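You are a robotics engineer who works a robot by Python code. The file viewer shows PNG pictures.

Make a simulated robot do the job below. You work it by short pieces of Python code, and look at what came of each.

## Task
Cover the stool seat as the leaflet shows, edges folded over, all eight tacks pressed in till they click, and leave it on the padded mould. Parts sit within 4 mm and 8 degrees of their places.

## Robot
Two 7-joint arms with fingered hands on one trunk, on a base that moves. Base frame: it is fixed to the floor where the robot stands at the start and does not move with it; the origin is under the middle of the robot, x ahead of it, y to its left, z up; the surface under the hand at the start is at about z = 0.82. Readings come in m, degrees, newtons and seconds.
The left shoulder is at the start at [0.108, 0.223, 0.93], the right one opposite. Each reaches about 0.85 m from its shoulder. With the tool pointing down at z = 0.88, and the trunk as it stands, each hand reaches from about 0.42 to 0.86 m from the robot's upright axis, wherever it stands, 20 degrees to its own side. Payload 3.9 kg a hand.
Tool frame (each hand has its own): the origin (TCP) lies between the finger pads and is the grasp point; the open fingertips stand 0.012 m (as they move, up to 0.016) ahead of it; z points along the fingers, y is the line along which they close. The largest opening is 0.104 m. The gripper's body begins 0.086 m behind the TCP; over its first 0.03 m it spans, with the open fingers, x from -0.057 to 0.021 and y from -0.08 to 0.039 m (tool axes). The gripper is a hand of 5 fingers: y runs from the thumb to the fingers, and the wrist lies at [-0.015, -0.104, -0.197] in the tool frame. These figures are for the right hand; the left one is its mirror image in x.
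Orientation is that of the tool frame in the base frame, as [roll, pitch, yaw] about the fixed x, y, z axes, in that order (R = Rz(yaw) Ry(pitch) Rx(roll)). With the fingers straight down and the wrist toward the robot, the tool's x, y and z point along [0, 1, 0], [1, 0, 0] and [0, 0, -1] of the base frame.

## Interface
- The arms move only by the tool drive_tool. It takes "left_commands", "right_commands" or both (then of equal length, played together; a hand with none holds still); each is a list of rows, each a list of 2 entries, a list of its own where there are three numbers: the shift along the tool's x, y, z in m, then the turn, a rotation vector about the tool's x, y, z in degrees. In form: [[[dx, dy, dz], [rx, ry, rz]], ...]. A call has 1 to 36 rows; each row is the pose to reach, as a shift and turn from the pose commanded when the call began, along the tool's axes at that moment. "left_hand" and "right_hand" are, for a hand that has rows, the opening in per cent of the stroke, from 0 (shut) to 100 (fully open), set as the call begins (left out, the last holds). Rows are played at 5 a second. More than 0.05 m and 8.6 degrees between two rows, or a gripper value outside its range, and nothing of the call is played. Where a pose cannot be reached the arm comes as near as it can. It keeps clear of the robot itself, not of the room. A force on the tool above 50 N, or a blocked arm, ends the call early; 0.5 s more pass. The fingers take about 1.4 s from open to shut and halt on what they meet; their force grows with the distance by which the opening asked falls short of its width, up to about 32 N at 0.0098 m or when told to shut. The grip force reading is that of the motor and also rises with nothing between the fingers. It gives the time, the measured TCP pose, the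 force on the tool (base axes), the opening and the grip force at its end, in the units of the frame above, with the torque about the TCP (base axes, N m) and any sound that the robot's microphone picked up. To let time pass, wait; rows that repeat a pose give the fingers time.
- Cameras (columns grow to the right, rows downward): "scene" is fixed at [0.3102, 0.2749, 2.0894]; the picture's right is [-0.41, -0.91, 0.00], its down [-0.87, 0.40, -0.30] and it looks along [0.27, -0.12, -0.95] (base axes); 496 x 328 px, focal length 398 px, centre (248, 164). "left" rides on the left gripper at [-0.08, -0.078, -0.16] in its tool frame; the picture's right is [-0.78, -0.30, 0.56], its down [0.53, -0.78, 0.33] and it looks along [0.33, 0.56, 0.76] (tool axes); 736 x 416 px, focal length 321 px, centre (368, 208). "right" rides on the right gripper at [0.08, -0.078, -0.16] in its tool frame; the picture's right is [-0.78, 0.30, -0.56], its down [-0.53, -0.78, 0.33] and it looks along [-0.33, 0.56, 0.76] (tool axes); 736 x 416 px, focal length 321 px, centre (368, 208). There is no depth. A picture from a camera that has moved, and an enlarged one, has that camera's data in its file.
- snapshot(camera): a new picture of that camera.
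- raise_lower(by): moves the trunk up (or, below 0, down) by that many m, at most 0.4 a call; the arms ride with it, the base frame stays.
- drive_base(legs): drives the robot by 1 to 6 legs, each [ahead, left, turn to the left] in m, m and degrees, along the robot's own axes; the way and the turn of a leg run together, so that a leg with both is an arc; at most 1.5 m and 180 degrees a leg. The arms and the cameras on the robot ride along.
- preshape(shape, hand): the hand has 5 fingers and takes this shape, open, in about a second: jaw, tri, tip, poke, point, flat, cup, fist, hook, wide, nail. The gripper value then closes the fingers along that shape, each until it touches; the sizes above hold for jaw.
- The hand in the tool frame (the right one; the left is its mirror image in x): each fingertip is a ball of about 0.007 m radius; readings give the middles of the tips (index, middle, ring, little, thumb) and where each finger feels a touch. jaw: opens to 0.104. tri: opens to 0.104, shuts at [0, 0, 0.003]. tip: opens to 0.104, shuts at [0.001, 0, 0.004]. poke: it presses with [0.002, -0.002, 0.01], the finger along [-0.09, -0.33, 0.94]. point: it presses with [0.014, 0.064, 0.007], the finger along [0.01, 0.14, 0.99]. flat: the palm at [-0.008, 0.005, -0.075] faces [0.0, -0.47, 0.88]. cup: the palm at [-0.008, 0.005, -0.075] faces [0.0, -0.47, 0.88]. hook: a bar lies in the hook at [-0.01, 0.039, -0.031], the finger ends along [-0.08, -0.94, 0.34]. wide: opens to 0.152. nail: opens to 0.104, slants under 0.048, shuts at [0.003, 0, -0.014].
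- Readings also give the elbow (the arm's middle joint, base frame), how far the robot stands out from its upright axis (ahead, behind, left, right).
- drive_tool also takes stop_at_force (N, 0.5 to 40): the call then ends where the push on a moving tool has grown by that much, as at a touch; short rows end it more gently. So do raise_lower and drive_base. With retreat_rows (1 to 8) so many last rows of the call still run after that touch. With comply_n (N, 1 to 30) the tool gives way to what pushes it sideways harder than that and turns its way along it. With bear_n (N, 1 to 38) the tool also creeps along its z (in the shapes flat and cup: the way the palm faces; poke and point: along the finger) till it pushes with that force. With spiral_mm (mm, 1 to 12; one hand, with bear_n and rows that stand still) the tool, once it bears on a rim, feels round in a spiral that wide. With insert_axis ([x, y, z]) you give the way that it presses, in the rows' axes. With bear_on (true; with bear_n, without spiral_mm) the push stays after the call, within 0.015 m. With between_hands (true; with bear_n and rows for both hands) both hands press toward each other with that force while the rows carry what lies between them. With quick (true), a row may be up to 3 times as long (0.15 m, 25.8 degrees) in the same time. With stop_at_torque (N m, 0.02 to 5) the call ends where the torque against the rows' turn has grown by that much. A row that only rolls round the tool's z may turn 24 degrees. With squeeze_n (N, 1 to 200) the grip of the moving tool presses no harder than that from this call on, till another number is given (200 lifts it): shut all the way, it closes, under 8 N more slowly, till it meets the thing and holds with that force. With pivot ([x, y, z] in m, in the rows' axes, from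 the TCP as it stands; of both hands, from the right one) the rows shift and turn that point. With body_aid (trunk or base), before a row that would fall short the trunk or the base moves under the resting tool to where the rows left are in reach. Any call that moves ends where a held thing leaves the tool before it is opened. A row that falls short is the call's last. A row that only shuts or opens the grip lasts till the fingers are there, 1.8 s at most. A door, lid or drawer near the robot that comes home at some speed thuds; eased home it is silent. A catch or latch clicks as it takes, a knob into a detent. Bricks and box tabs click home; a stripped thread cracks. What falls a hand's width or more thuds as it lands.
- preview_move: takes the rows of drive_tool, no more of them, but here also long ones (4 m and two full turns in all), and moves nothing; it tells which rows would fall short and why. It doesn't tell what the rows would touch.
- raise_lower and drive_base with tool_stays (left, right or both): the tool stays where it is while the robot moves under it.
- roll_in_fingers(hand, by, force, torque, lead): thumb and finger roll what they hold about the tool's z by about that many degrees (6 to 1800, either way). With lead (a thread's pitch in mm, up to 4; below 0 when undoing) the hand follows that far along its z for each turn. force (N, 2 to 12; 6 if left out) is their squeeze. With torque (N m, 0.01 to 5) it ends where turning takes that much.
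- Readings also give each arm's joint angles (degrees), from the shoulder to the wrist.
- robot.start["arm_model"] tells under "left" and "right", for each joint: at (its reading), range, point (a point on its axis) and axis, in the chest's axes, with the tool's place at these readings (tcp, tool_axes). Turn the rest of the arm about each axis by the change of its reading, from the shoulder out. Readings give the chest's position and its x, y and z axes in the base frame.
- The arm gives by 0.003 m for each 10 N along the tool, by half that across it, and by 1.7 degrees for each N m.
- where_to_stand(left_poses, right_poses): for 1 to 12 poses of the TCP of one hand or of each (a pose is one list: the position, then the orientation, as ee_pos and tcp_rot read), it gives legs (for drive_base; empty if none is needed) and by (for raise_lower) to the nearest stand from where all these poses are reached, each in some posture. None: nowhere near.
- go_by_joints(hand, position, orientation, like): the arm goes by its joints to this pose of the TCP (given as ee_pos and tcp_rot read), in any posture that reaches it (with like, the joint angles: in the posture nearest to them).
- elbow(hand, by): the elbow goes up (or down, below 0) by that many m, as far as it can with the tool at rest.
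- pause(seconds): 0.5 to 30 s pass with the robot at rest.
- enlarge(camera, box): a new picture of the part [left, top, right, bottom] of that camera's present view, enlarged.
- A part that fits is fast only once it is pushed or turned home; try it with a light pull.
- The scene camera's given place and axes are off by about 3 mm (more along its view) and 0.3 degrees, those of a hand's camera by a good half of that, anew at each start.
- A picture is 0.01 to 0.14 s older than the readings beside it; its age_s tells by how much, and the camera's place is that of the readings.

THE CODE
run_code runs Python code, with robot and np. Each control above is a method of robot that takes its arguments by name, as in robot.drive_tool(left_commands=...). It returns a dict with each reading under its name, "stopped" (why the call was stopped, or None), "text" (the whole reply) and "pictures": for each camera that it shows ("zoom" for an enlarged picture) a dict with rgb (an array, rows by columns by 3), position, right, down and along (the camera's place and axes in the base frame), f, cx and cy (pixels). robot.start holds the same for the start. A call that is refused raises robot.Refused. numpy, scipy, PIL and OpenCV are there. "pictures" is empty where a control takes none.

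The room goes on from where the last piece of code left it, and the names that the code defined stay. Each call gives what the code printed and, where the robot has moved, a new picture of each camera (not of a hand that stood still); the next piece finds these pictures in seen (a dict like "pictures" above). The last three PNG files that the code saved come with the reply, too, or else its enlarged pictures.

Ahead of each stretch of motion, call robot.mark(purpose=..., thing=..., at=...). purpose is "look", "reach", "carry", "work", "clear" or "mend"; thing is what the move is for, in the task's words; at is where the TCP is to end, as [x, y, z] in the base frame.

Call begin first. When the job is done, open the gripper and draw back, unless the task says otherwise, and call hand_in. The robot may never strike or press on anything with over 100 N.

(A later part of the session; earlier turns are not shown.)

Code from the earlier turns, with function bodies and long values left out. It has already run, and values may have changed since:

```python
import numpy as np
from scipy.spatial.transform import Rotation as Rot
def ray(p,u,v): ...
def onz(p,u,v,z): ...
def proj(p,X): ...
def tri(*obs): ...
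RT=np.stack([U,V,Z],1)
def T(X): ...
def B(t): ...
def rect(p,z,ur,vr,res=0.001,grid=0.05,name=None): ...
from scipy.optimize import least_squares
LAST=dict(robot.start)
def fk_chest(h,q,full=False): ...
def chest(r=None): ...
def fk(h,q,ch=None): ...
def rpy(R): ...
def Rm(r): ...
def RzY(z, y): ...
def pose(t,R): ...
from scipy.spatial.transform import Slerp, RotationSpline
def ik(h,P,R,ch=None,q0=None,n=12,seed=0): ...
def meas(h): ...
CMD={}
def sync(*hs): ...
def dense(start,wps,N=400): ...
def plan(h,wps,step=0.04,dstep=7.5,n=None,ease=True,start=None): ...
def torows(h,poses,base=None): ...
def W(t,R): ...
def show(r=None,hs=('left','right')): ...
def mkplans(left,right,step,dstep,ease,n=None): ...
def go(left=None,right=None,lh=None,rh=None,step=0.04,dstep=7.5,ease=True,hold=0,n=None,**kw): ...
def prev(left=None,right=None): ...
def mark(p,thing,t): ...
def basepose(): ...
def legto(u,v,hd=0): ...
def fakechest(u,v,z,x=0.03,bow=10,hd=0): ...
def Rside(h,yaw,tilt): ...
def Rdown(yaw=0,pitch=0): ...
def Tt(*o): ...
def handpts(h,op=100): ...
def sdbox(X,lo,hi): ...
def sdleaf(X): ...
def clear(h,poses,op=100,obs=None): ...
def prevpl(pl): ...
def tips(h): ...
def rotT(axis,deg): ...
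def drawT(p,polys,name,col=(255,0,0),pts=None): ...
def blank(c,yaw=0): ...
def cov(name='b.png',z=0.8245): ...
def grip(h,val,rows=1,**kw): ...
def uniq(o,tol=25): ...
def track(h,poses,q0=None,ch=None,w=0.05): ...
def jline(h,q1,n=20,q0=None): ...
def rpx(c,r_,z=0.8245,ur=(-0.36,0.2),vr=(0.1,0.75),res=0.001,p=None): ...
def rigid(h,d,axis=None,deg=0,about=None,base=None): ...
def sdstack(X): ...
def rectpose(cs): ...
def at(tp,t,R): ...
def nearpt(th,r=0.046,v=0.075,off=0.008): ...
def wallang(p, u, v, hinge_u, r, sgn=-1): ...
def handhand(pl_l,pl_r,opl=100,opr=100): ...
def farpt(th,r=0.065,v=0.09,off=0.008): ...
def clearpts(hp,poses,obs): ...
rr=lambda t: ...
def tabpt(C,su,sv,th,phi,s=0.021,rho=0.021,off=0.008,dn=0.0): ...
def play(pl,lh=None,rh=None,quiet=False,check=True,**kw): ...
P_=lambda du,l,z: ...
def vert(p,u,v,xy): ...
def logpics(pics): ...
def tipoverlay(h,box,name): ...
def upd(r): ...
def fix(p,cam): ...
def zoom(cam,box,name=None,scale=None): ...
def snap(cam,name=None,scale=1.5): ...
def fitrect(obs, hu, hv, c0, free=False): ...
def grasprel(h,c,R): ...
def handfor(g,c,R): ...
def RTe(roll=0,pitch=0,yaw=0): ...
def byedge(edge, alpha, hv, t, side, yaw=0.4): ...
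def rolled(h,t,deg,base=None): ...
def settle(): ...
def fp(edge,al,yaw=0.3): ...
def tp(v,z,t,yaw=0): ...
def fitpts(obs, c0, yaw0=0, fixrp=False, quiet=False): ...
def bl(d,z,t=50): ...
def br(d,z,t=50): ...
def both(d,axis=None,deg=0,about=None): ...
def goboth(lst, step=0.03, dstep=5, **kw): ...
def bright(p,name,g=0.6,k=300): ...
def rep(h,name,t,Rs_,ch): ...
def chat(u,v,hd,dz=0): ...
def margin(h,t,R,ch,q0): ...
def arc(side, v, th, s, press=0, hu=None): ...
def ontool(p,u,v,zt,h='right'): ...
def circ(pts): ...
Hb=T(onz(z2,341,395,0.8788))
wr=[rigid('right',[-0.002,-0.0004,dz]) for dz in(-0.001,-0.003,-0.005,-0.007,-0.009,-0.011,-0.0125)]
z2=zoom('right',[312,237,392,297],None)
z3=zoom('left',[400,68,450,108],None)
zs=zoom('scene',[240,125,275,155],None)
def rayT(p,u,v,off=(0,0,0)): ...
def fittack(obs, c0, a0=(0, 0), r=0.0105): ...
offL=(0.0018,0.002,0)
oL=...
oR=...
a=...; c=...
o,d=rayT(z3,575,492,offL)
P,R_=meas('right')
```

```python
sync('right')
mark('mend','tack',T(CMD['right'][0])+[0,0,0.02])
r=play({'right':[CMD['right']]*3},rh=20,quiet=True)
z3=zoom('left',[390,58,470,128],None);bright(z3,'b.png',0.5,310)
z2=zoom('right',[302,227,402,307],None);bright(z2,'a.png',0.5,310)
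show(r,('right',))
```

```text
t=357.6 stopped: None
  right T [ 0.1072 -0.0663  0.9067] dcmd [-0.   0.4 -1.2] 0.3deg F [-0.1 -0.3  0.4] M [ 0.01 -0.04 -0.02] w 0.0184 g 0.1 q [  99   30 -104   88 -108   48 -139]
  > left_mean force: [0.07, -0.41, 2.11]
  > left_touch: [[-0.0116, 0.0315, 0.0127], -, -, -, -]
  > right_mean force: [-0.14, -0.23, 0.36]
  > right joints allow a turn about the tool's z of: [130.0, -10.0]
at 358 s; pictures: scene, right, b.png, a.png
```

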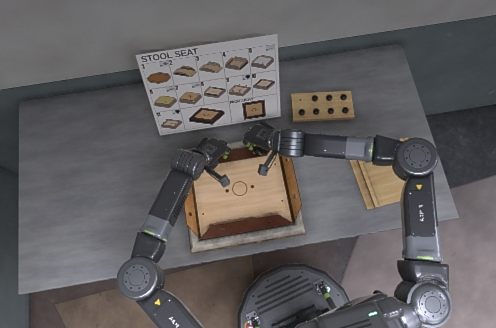

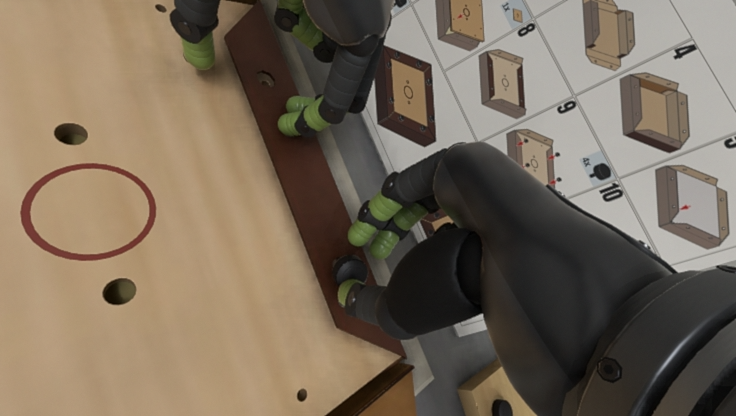

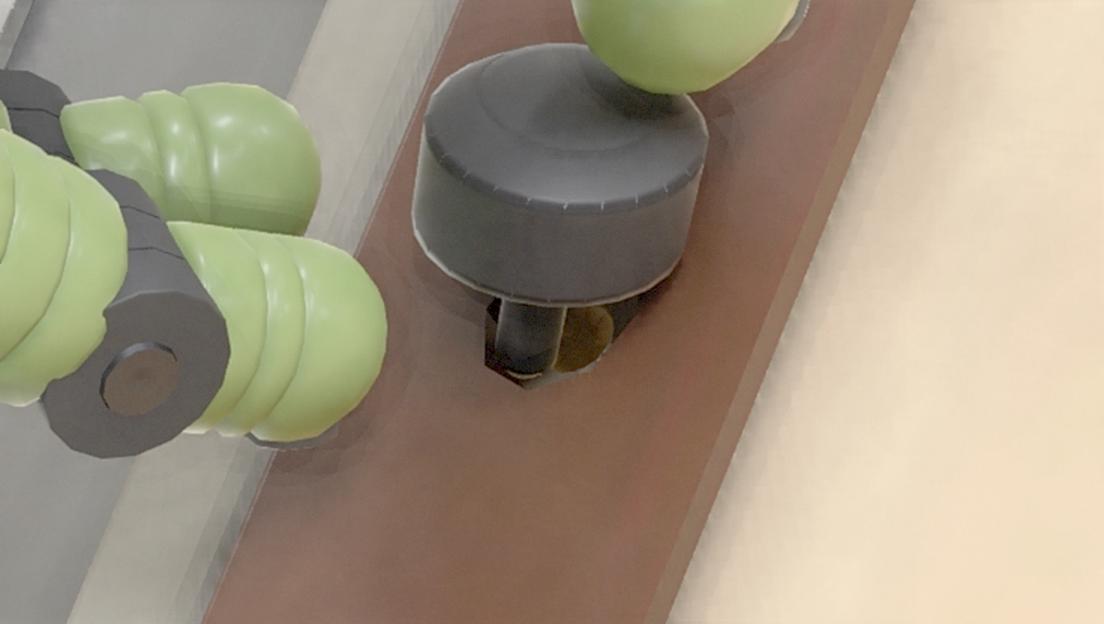

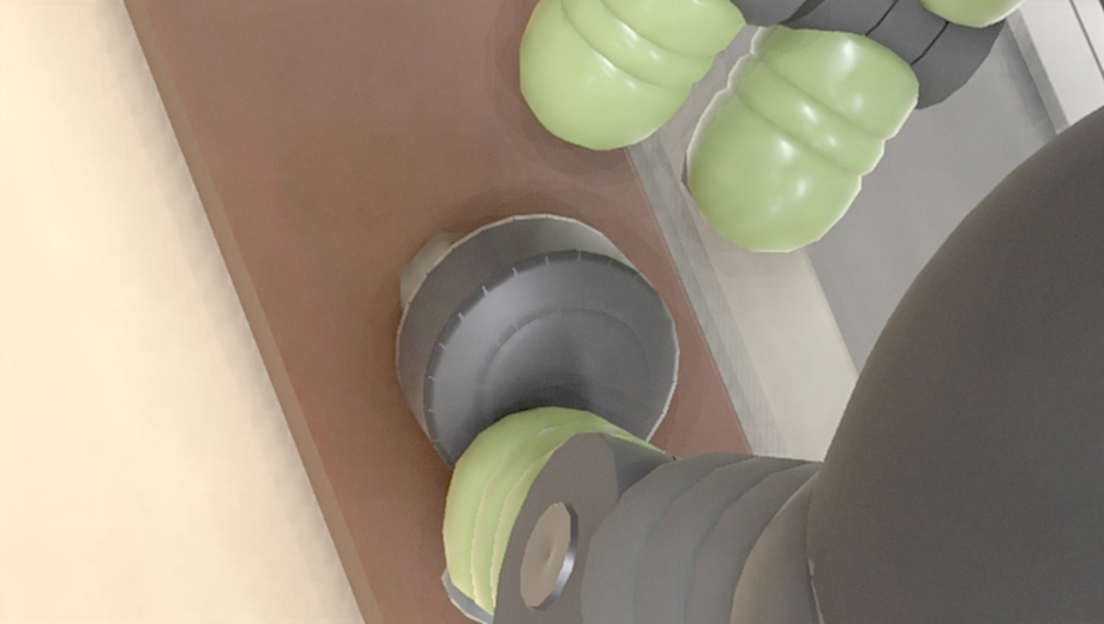

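```python
rL=[(423,130),(438,162),(463,181),(493,195),(528,204),(565,208),(602,208),(636,203),(666,191),(690,174),(703,155),(709,133),(703,110),(430,100)]
bL=[(412,218),(421,247),(441,268),(466,285),(497,298),(530,304),(566,306),(602,304),(636,295),(663,279),(681,258)]
rR=[(425,378),(424,412),(436,345),(456,314),(484,287),(514,267),(547,254),(580,250),(611,256),(640,270),(660,294),(675,325),(679,357),(674,392),(662,425),(435,443)]
bR=[(396,362),(398,328),(409,297),(428,270),(455,243),(485,226),(516,216),(548,214),(579,220),(606,235),(404,393)]
for hh in(0.0068,0.0075):
  oL=[(*rayT(z3,*p,offL),0,0.0105) for p in rL]+[(*rayT(z3,*p,offL),hh,0.0105) for p in bL]
  oR=[(*rayT(z2,*p),0,0.0105) for p in rR]+[(*rayT(z2,*p),hh,0.0105) for p in bR]
  for o in(oL,oR,oL+oR): c,a=fittack(o,[0.104,-0.068,0.899],(-0.3,-0.3))
o,d=rayT(z3,525,362,offL)
for L in(0.010,0.011,0.012):
    e=c-(hh+L)*a;print(L,e,np.linalg.norm(np.cross(e-o,d)).round(4))
print('low edge z',c[2]-hh*a[2]-0.0105*np.hypot(a[0],a[1]))
print(np.degrees(np.arctan2(a[1],a[0])))
```

```text
rim centre [ 0.0999 -0.0664  0.9014] axis [-0.2725 -0.5181  0.8108] tilt 35.8 rms 0.29
rim centre [ 0.1022 -0.072   0.9011] axis [-0.3288 -0.5103  0.7947] tilt 37.4 rms 0.15
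rim centre [ 0.1066 -0.072   0.8934] axis [-0.3569 -0.4792  0.8019] tilt 36.7 rms 0.63
rim centre [ 0.1023 -0.0689  0.8982] axis [-0.2956 -0.4916  0.8191] tilt 35.0 rms 0.13
rim centre [ 0.1032 -0.0721  0.8996] axis [-0.3392 -0.4866  0.8051] tilt 36.4 rms 0.09
rim centre [ 0.1064 -0.0721  0.8938] axis [-0.3635 -0.4633  0.8082] tilt 36.1 rms 0.52
0.01 [ 0.1127 -0.064   0.8796] 0.003
0.011 [ 0.1131 -0.0636  0.8788] 0.0023
0.012 [ 0.1134 -0.0631  0.878 ] 0.0017
low edge z 0.8815168605794056
-128.11377606351263
at 358 s; pictures: none, as the robot has not moved
```

```python
cK=np.array([0.1052,-0.0713,0.8957]);aK=np.array([-0.325,-0.485,0.812]);aK/=np.linalg.norm(aK)
dK=-(np.array([0,0,1.])-aK*aK[2]);dK/=np.linalg.norm(dK);eK=np.cross(aK,dK);print(dK,eK)
if eK[0]<0:eK=-eK
yK=np.cos(np.radians(103))*dK+np.sin(np.radians(103))*eK
RK=RT@np.column_stack([np.cross(yK,-aK),yK,-aK])
gK=cK+0.0025*aK
sync('right')
Rmid=Slerp([0,1],Rot.from_matrix([CMD['right'][1],RK]))(0.6).as_matrix()
wr=[rigid('right',[0,0,0.010]),W(gK+[-0.008,-0.012,0.030],Rmid),W(gK+0.026*aK,RK),W(gK+0.016*aK,RK)]
pl={'right':plan('right',wr,0.012,6)};prevpl({'right':pl['right']+[W(gK,RK)]})
handhand([CMD['left']],pl['right']+[W(gK,RK)],45,30)
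print([np.round(q) for _,q in track('right',pl['right'])][::4])
hp=handpts('right',30);P,R_=W(gK,RK);X=T(P+hp[:,:3]@R_.T);j=np.argsort(X[:,2]-hp[:,3])[:12];print(np.c_[X[j],hp[j]].round(3))
for t in([0.009,0.023,0.004],[-0.009,0.023,0.004],[0,-0.023,0.003],[-0.025,0.015,-0.04],[-0.04,0.012,-0.045]): print(T(P+R_@t))
```

```text
[-0.452  -0.6745 -0.5838] [ 0.8307 -0.5567  0.    ]
every row is in reach
hand-hand (0.0388, 0, [-0.01, 0.042, -0.046], [0.01, 0.043, -0.035])
[array([ 100.,   29., -103.,   85., -107.,   49., -141.]), array([  96.,   35.,  -99.,   97., -126.,   53., -108.]), array([  90.,   38.,  -94.,  105., -144.,   64.,  -77.]), array([  85.,   35.,  -93.,  108., -155.,   77.,  -49.])]
[[ 0.118 -0.103  0.885 -0.028  0.023  0.     0.007]
 [ 0.109 -0.122  0.888 -0.043  0.023 -0.015  0.007]
 [ 0.123 -0.088  0.891 -0.011  0.023  0.004  0.007]
 [ 0.12  -0.11   0.892 -0.028  0.028 -0.009  0.008]
 [ 0.112 -0.127  0.893 -0.044  0.028 -0.02   0.008]
 [ 0.085 -0.062  0.892  0.    -0.023  0.003  0.007]
 [ 0.115 -0.132  0.897 -0.045  0.033 -0.025  0.008]
 [ 0.121 -0.116  0.9   -0.029  0.033 -0.018  0.008]
 [ 0.117 -0.137  0.901 -0.046  0.038 -0.03   0.009]
 [ 0.125 -0.094  0.9   -0.011  0.028 -0.006  0.008]
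 [ 0.077 -0.067  0.902  0.    -0.026 -0.009  0.008]
 [ 0.128 -0.075  0.901  0.006  0.023  0.004  0.007]]
[ 0.1289 -0.0725  0.9026]
[ 0.1244 -0.0866  0.8924]
[ 0.0844 -0.0621  0.8923]
[ 0.0987 -0.1173  0.918 ]
[ 0.0906 -0.1303  0.9131]
at 358 s; pictures: scene
```

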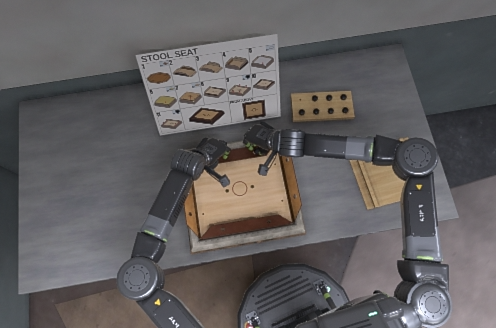

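```python
mark('mend','tack',gK)
r=play(pl,rh=30)
z2=zoom('right',[300,222,410,312],None);bright(z2,'a.png',0.5,310)
z3=zoom('left',[370,30,490,130],None);bright(z3,'b.png',0.5,310)
```

```text
t=360.9 stopped: None
  right T [ 0.0982 -0.083   0.912 ] dcmd [-1.  -2.8  1.3] 0.3deg F [-0.6  0.2 -0.7] M [-0.03  0.   -0.01] w 0.0318 g 0.0 q [  83   35  -93  109 -158   77  -47]
  > left_touch: [[-0.0135, 0.0323, 0.0125], -, -, -, -]
  > right joints allow a turn about the tool's z of: [310.0, -10.0]
at 361 s; pictures: scene, right, a.png, b.png
```

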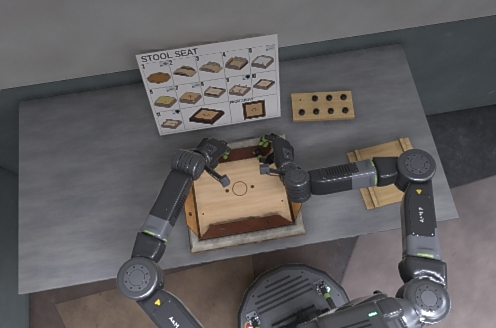

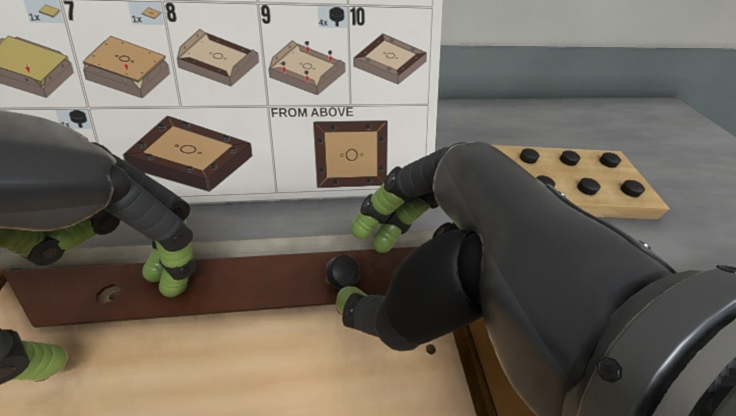

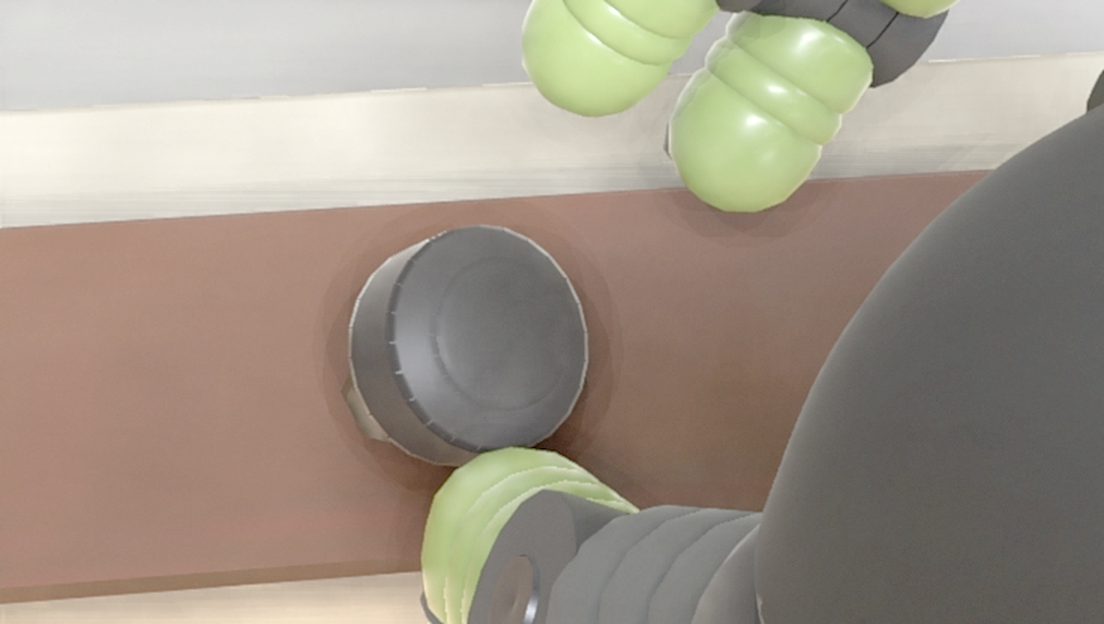

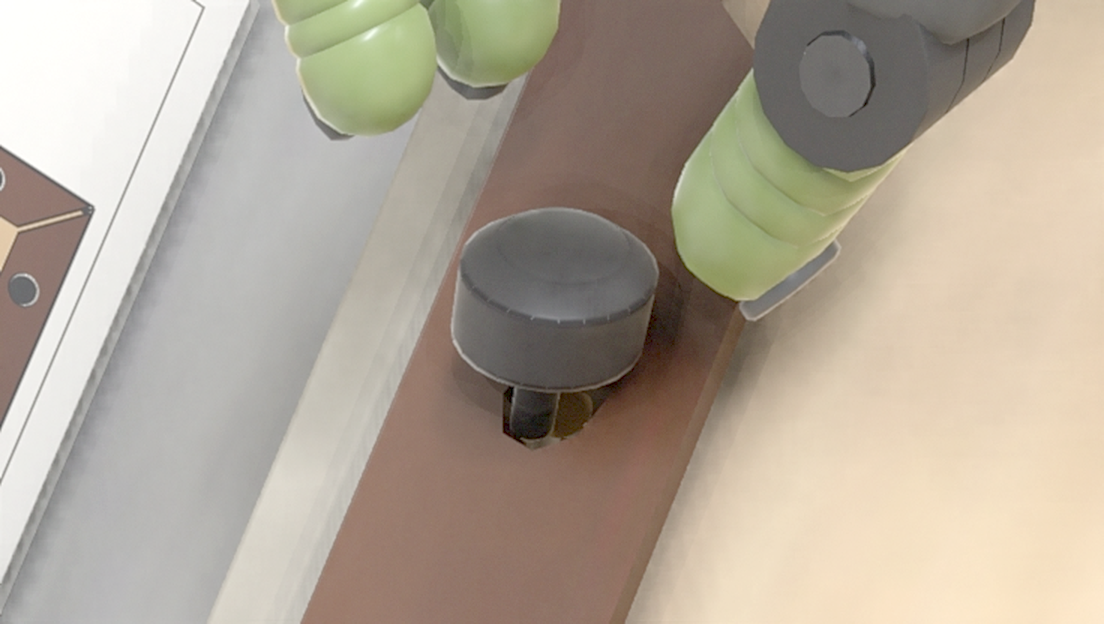

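```python
rR=[(388,342),(389,312),(396,283),(410,258),(432,238),(455,229),(483,224),(510,229),(536,244),(559,266),(576,295),(587,327),(588,358),(583,388),(571,414),(394,374),(406,402),(424,425),(447,441),(472,450)]
bR=[(348,360),(349,326),(355,298),(368,276),(355,390),(368,418),(388,441),(410,457),(435,465)]
oR=[(*rayT(z2,*p),0,0.0105) for p in rR]+[(*rayT(z2,*p),0.0075,0.0105) for p in bR]
c,a=fittack(oR,cK,(-0.4,-0.6))
o=T(z2['position']);d=(c-o)/np.linalg.norm(c-o);c2=c+d*(0.8957-c[2])/d[2];print(c2)
P,R_=meas('right');print('tool',R_.T@(B(c)-P),R_.T@(B(c2)-P),R_.T@RT@a)
```

```text
rim centre [ 0.1002 -0.0705  0.8981] axis [-0.3263 -0.4884  0.8094] tilt 36.0 rms 0.09
[ 0.1017 -0.0706  0.8957]
tool [ 0.0024 -0.0049  0.018 ] [ 0.0014 -0.0038  0.0204] [-0.0048  0.     -1.    ]
at 361 s; pictures: none, as the robot has not moved
```

```python
sync('right')
P,R_=CMD['right']
wr=[(P+R_@np.array(t),R_) for t in([0.0012,-0.003,0.002],[0.0017,-0.004,0.007],[0.0017,-0.004,0.012],[0.0017,-0.004,0.015],[0.0017,-0.004,0.016])]
r=play({'right':wr},stop_at_force=2.5)
z2=zoom('right',[300,222,410,312],None);bright(z2,'a.png',0.5,310)
z3=zoom('left',[370,40,490,140],None);bright(z3,'b.png',0.5,310)
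```

```text
t=362.2 stopped: None
  right T [ 0.1002 -0.0714  0.8984] dcmd [ 0.1  1.  -1. ] 0.3deg F [-0.5 -0.6  1.3] M [-0.02 -0.07 -0.02] w 0.0318 g 0.1 q [  83   32  -95  106 -159   76  -46]
  > left_touch: [[-0.0128, 0.0319, 0.0122], -, -, -, -]
  > right_touch: [-, [-0.0129, 0.0214, 0.0125], -, -, -]
  > right joints allow a turn about the tool's z of: [310.0, -10.0]
at 362 s; pictures: scene, right, a.png, b.png
```

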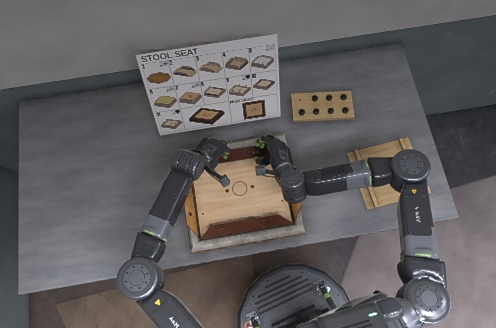

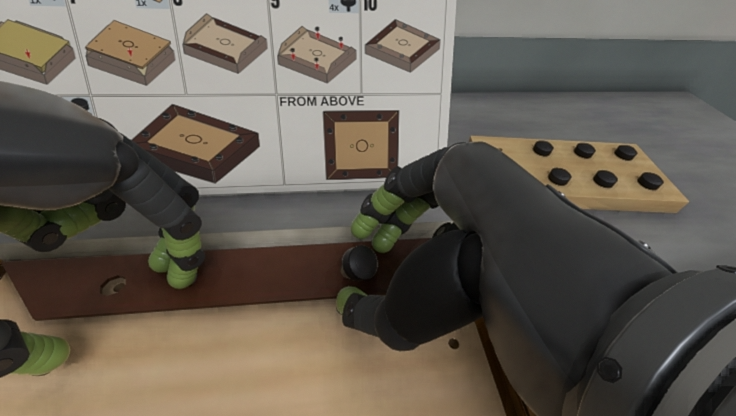

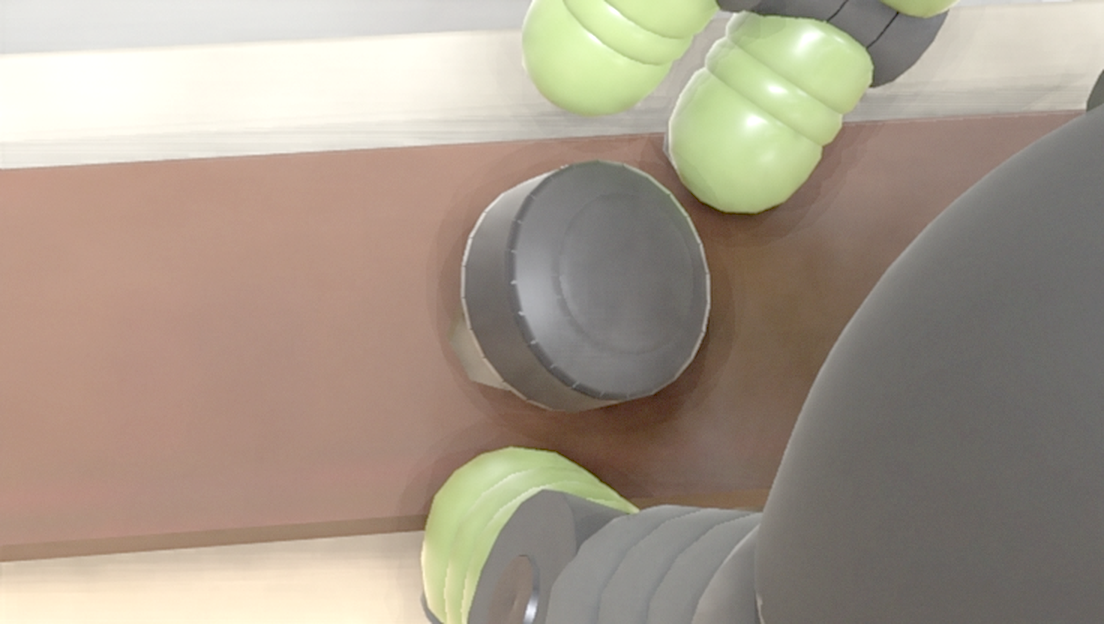

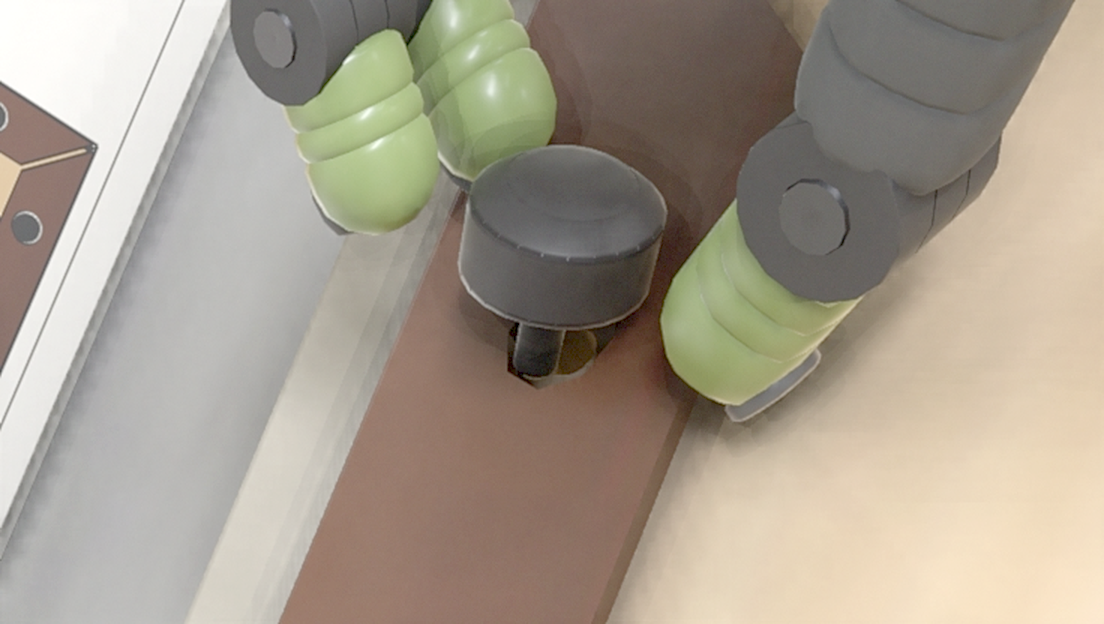

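```python
rR=[(507,282),(507,250),(515,219),(529,194),(552,173),(575,163),(602,160),(628,166),(655,182),(680,206),(697,236),(708,270),(711,301),(705,333),(691,360),(670,382),(643,396),(614,401),(512,315),(526,345),(547,371),(571,389)]
bR=[(460,298),(461,266),(468,236),(483,211),(467,330),(483,360),(505,384),(528,401),(553,410)]
oR=[(*rayT(z2,*p),0,0.0105) for p in rR]+[(*rayT(z2,*p),0.0075,0.0105) for p in bR]
c,a=fittack(oR,cK,(-0.4,-0.6))
o=T(z2['position']);d=(c-o)/np.linalg.norm(c-o);c2=c+d*(0.896-c[2])/d[2];print(c2)
P,R_=meas('right');print('tool',R_.T@(B(c)-P),R_.T@(B(c2)-P),R_.T@RT@a)
```

```text
rim centre [ 0.1013 -0.0713  0.8968] axis [-0.3622 -0.4779  0.8003] tilt 36.8 rms 0.1
[ 0.1018 -0.0713  0.896 ]
tool [-0.0005  0.0007  0.0017] [-0.0009  0.0011  0.0025] [-0.0147 -0.0378 -0.9992]
at 362 s; pictures: none, as the robot has not moved
```

```python
sync('right')
w=rigid('right',[0.0005,-0.0003,0.0007])
r=play({'right':[w]*4},rh=0,squeeze_n=12)
print(LAST['right_fingertips'])
z2=zoom('right',[300,222,410,312],None);bright(z2,'a.png',0.5,310)
z3=zoom('left',[370,40,490,140],None);bright(z3,'b.png',0.5,310)
```

```text
t=364.6 stopped: None
  right T [ 0.1006 -0.0718  0.8987] dcmd [-0.2 -0.1 -0.4] 0.1deg F [-0.   0.4  2. ] M [-0.04 -0.    0.01] w 0.0142 g 11.9 q [  83   32  -95  106 -158   76  -46]
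  > left_mean force: [0.03, 0.08, 1.28]
  > left_touch: [[-0.0121, 0.0319, 0.0121], -, -, -, -]
  > right_mean force: [-0.22, -0.17, 2.33]
  > right_touch: [[0.0058, 0.0091, 0.004], [-0.009, 0.0109, 0.0066], -, -, [-0.0009, -0.0101, 0.0041]]
  > right joints allow a turn about the tool's z of: [310.0, -10.0]
[[0.0094, 0.0128, 0.004], [-0.0086, 0.0139, 0.0037], [-0.0262, -0.0065, -0.0655], [-0.0374, -0.0061, -0.0703], [-0.0002, -0.015, 0.0026]]
at 365 s; pictures: scene, right, a.png, b.png
```

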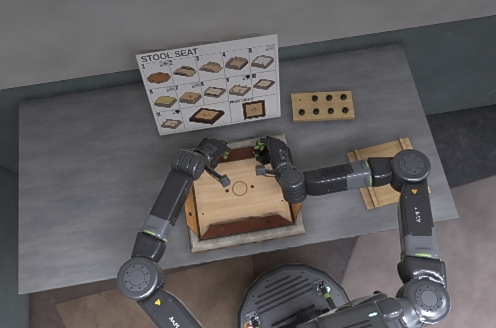

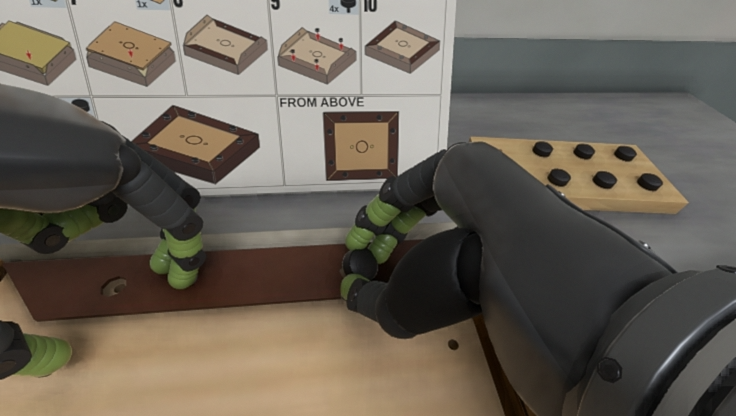

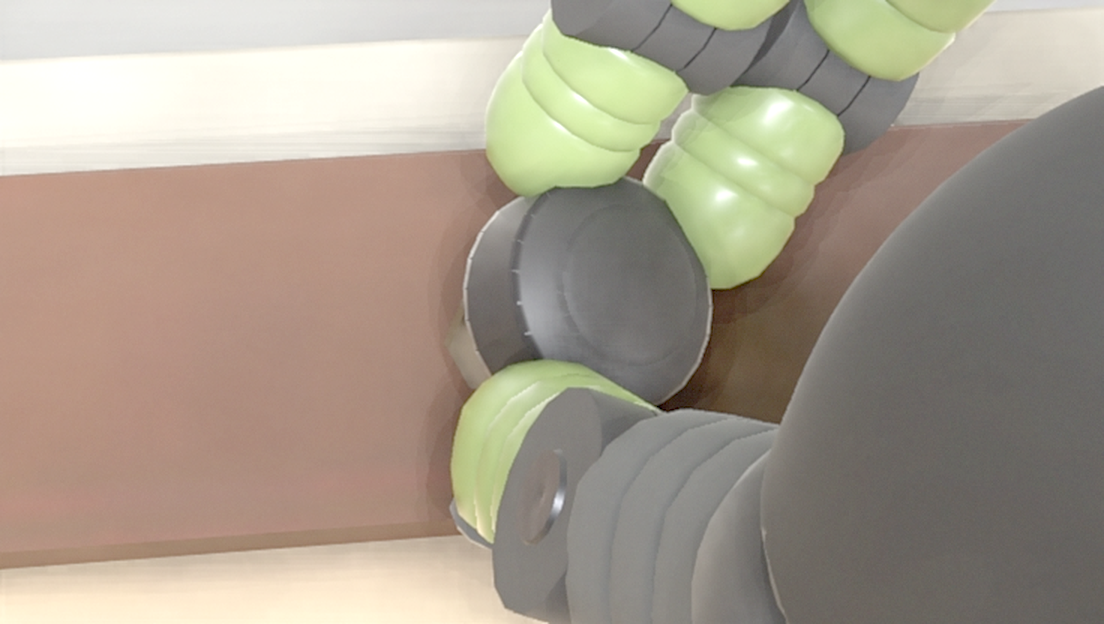

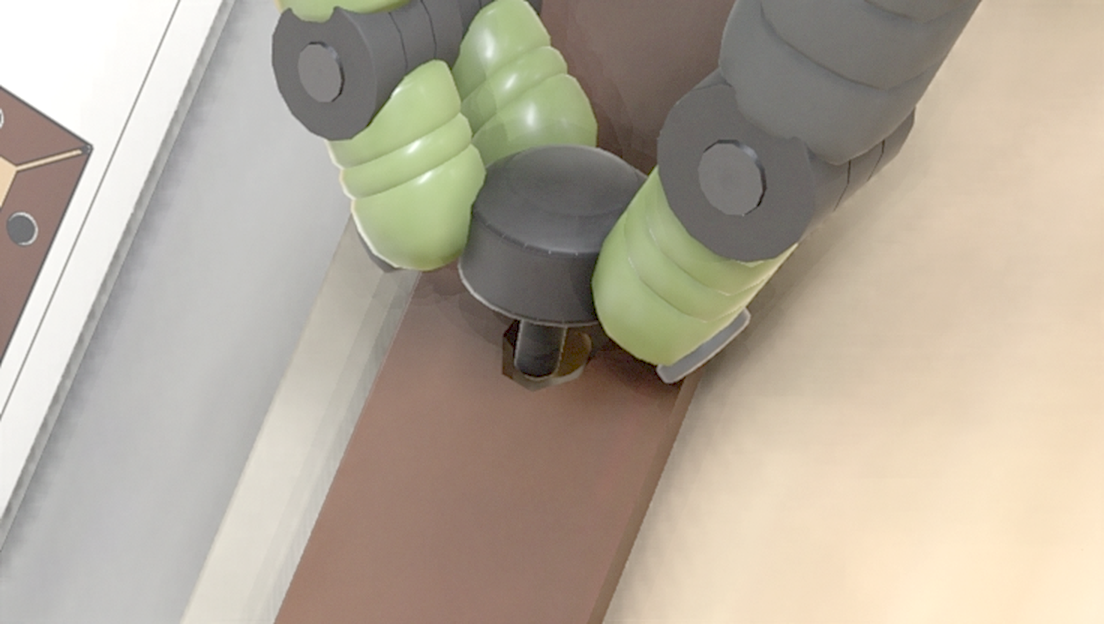

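```python
sync('right')
RI=Rdown(35,0)
Rmid=Slerp([0,1],Rot.from_matrix([CMD['right'][1],RI]))(0.5).as_matrix()
wr=[rigid('right',0.006*aK+[0,0,0.004]),W([0.101,-0.072,0.916],Rmid),W([0.107,-0.0655,0.916],RI)]
pl={'right':plan('right',wr,0.012,6)}
handhand([CMD['left']],pl['right']+[W([0.107,-0.0655,0.893],RI)],45,15)
mark('mend','tack',[0.107,-0.0655,0.916])
r=play(pl,rh=0,squeeze_n=24)
print(LAST['right_fingertips'])
z2=zoom('right',[312,237,392,297],None);bright(z2,'a.png',0.5,310)
z3=zoom('left',[390,55,460,115],None);bright(z3,'b.png',0.5,310)
```

```text
hand-hand (0.0312, 14, [-0.085, -0.085, -0.17], [0.085, -0.085, -0.17])
t=367.7 stopped: None
  right T [ 0.1093 -0.0651  0.9172] dcmd [2.3 0.4 1.2] 0.2deg F [-0.5 -0.4 -0.9] M [-0.02  0.04  0.04] w 0.012 g 16.5 q [ 100   29 -104   88 -112   52 -130]
  > left_touch: [[-0.0128, 0.0313, 0.0124], -, -, -, -]
  > right_touch: [[0.0064, 0.0097, 0.004], [-0.0064, 0.0096, 0.004], -, -, [0.0001, -0.0088, 0.003]]
  > right joints allow a turn about the tool's z of: [120.0, -20.0]
[[0.0096, 0.0125, 0.0035], [-0.0091, 0.0129, 0.0039], [-0.0252, -0.0044, -0.0659], [-0.0374, -0.0061, -0.0703], [-0.0002, -0.0138, 0.0026]]
at 368 s; pictures: scene, right, a.png, b.png
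```

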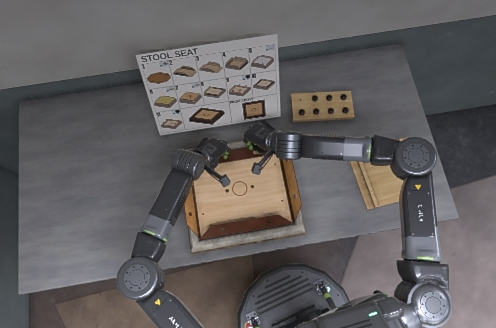

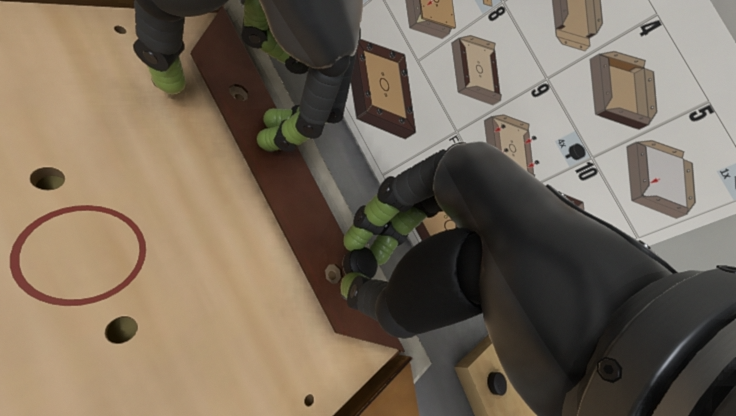

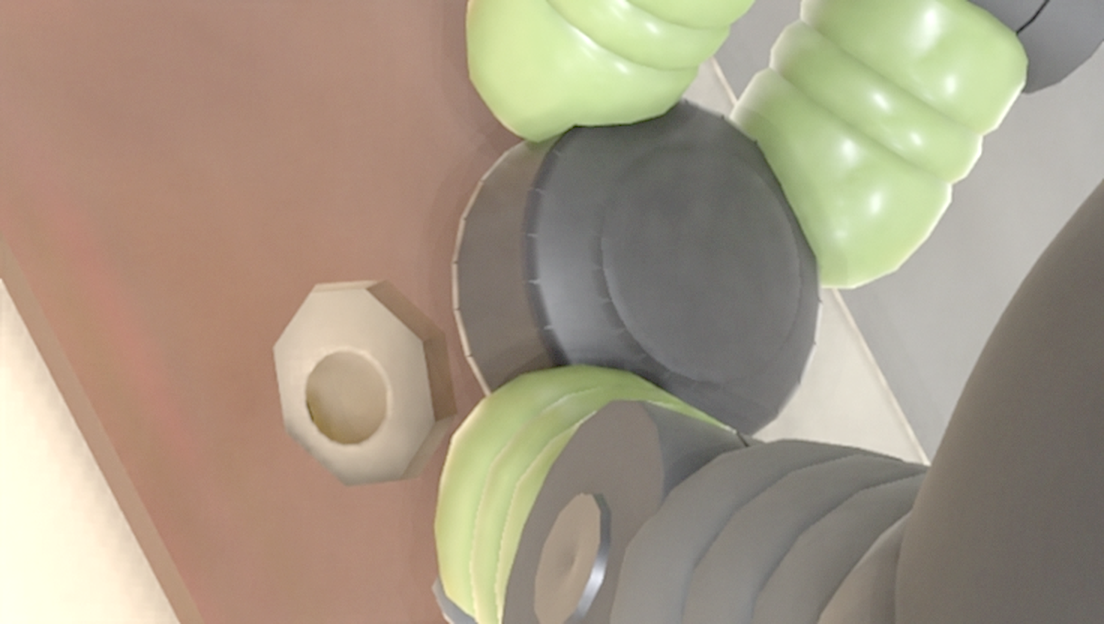

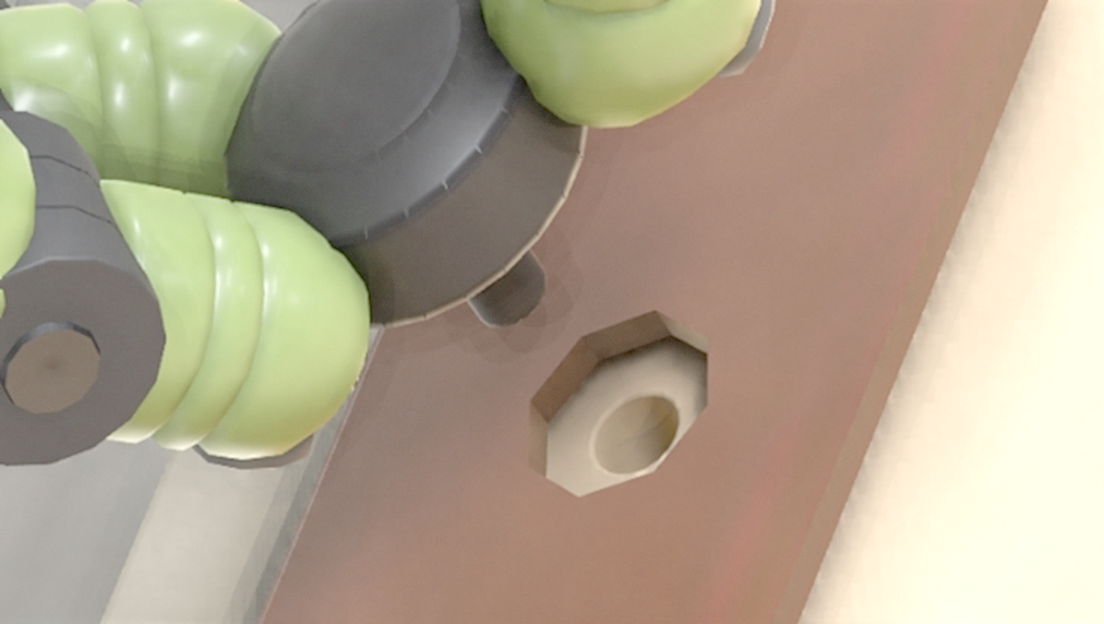

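```python
HbR=T(onz(z2,347,398,0.8788));HbL=T(onz(z3,636,435,0.8788));print(HbR,HbL)
offL=HbR-HbL
rR=[(524,236),(528,190),(540,152),(527,282),(538,328),(682,100),(722,116),(756,142),(820,305),(814,345),(801,385),(778,417),(752,434)]
bR=[(452,264),(459,219),(478,180),(505,151),(455,310),(466,356),(484,393)]
rL=[(366,239),(408,216),(447,188),(480,153),(506,117),(226,165),(234,130),(253,82),(280,38)]
bL=[(383,326),(427,318),(468,300),(505,273),(538,240),(566,198),(583,157)]
oR=[(*rayT(z2,*p),0,0.0105) for p in rR]+[(*rayT(z2,*p),0.0075,0.0105) for p in bR]
oL=[(*rayT(z3,*p,offL),0,0.0105) for p in rL]+[(*rayT(z3,*p,offL),0.0075,0.0105) for p in bL]
P,R_=meas('right')
for o in(oR,oL,oL+oR):
    c,a=fittack(o,T(P),(0,0));print('   tool',R_.T@(B(c)-P))
oo,dd=rayT(z3,510,293,offL)
for L in(0.010,0.011,0.012,0.013):
    e=c-(0.0075+L)*a;print(L,e,(np.cross(e-oo,dd)).round(4))
for zz in(0.894,0.896,0.898): print(zz,oo+dd*(zz-oo[2])/dd[2]-HbR)
print('flap hole',circ([T(onz(z2,*p,0.8835)) for p in[(315,284),(385,280),(447,335),(458,415),(416,477),(348,486),(287,430),(273,348)]]))
```

```text
[ 0.1084 -0.0632  0.8788] [ 0.1056 -0.0656  0.8788]
rim centre [ 0.11   -0.0629  0.9166] axis [0.063  0.0256 0.9977] tilt 3.9 rms 0.08
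   tool [0.0014 0.0019 0.0006]
rim centre [ 0.1085 -0.0612  0.9178] axis [0.0891 0.0006 0.996 ] tilt 5.1 rms 0.08
   tool [ 0.0037  0.0016 -0.0006]
rim centre [ 0.1112 -0.0632  0.9147] axis [0.0573 0.0053 0.9983] tilt 3.3 rms 0.16
   tool [0.0005 0.0026 0.0025]
0.01 [ 0.1102 -0.0633  0.8972] [0.0011 0.0007 0.0004]
0.011 [ 0.1101 -0.0633  0.8962] [0.0007 0.0001 0.0004]
0.012 [ 0.1101 -0.0633  0.8952] [ 0.0002 -0.0004  0.0004]
0.013 [ 0.11   -0.0633  0.8942] [-0.0002 -0.001   0.0005]
0.894 [ 0.0032 -0.0006  0.0152]
0.896 [0.0017 0.0006 0.0172]
0.898 [0.0002 0.0019 0.0192]
flap hole [ 0.1077 -0.0624  0.0069]
at 368 s; pictures: none, as the robot has not moved
```

```python
import inspect
show()
pr=zoom('right',[312,237,392,297],'a.png');pl_=zoom('left',[360,20,490,130],'b.png');ps=zoom('scene',[170,115,330,255],'c.png')
```

```text
t=367.7 stopped: None
  left T [0.0859 0.0608 0.899 ] dcmd [ 1.9 -0.7  4.7] 1.3deg F [ 0.8 -0.1  2.9] M [-0.11 -0.07  0.01] w 0.0465 g 0.0 q [ 92  25 -93  70  95 -53 -11]
  right T [ 0.1093 -0.0651  0.9172] dcmd [2.3 0.4 1.2] 0.2deg F [-0.5 -0.4 -0.9] M [-0.02  0.04  0.04] w 0.012 g 16.5 q [ 100   29 -104   88 -112   52 -130]
  > left_touch: [[-0.0128, 0.0313, 0.0124], -, -, -, -]
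  > right_touch: [[0.0064, 0.0097, 0.004], [-0.0064, 0.0096, 0.004], -, -, [0.0001, -0.0088, 0.003]]
  > right joints allow a turn about the tool's z of: [120.0, -20.0]
at 368 s; pictures: a.png, b.png, c.png
```

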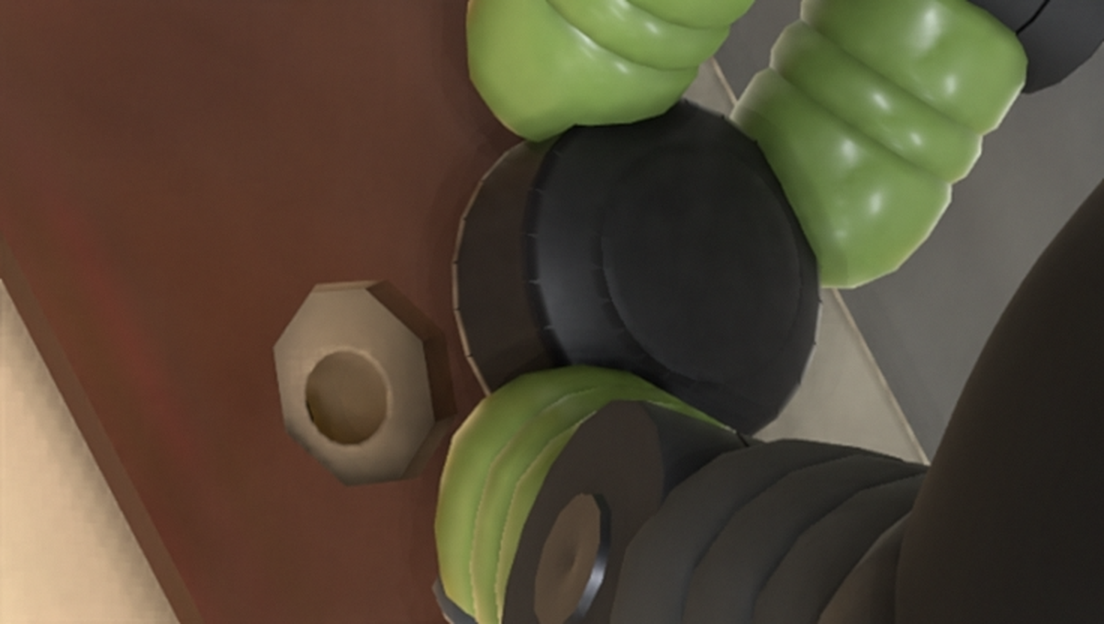

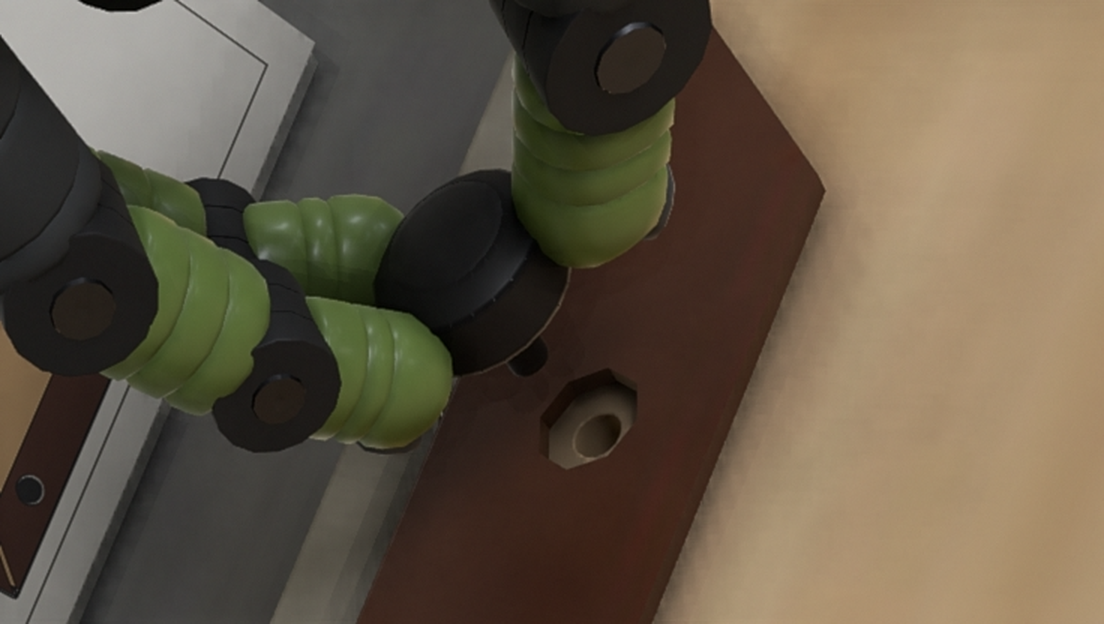

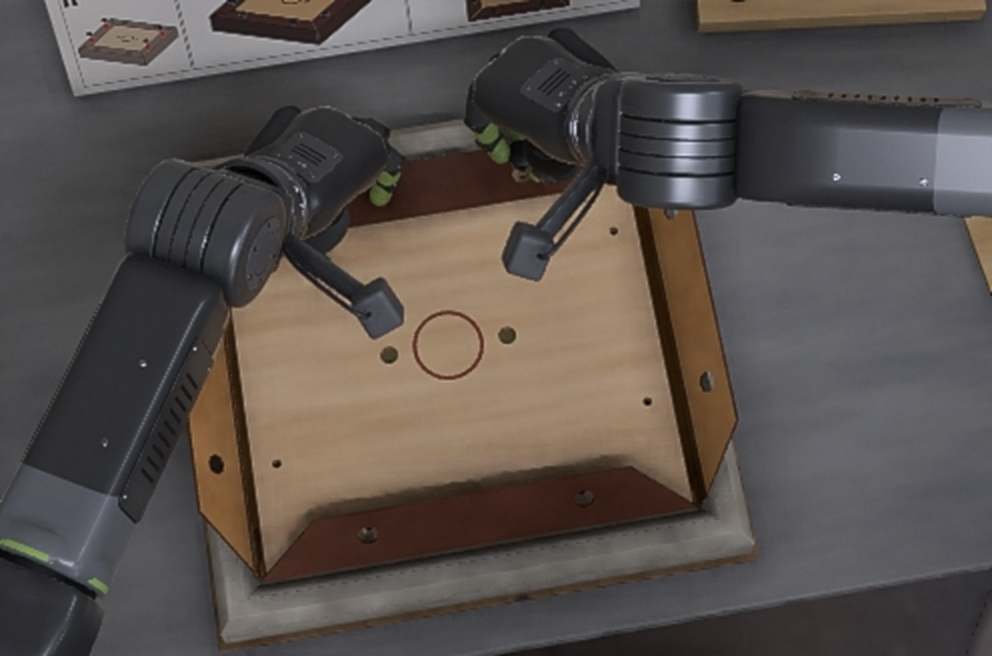

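```python
sync('right')
foot=np.array([0.1101,-0.0633,0.895])
tgt=rigid('right',[-0.0017,0.0001,-0.0112],[0,1,0],-3,foot)
print(T(tgt[0]), (rotT([0,1,0],-3)@RT@np.array([0.06,0.01,1]))@RT)
mark('carry','tack',T(tgt[0]))
r=go(right=[tgt],n=4,hold=1)
pr=zoom('right',[312,237,392,297],'a.png');pl_=zoom('left',[395,60,465,115],'b.png')
```

```text
[ 0.1065 -0.065   0.9059] [0.0076 0.01   1.0018]
t=368.9 stopped: None
  right T [ 0.1062 -0.0653  0.9054] dcmd [-0.3 -0.2 -0.5] 0.4deg F [ 0.7 -0.2 -1.2] M [-0.01  0.02 -0.04] w 0.0119 g 16.7 q [  99   30 -105   91 -119   51 -125]
  > left_touch: [[-0.0125, 0.0313, 0.012], -, -, -, -]
  > right_touch: [[0.0058, 0.009, 0.0041], [-0.006, 0.0103, 0.0033], -, -, [0.0002, -0.0091, 0.0038]]
  > right joints allow a turn about the tool's z of: [120.0, -20.0]
at 369 s; pictures: scene, right, a.png, b.png
```

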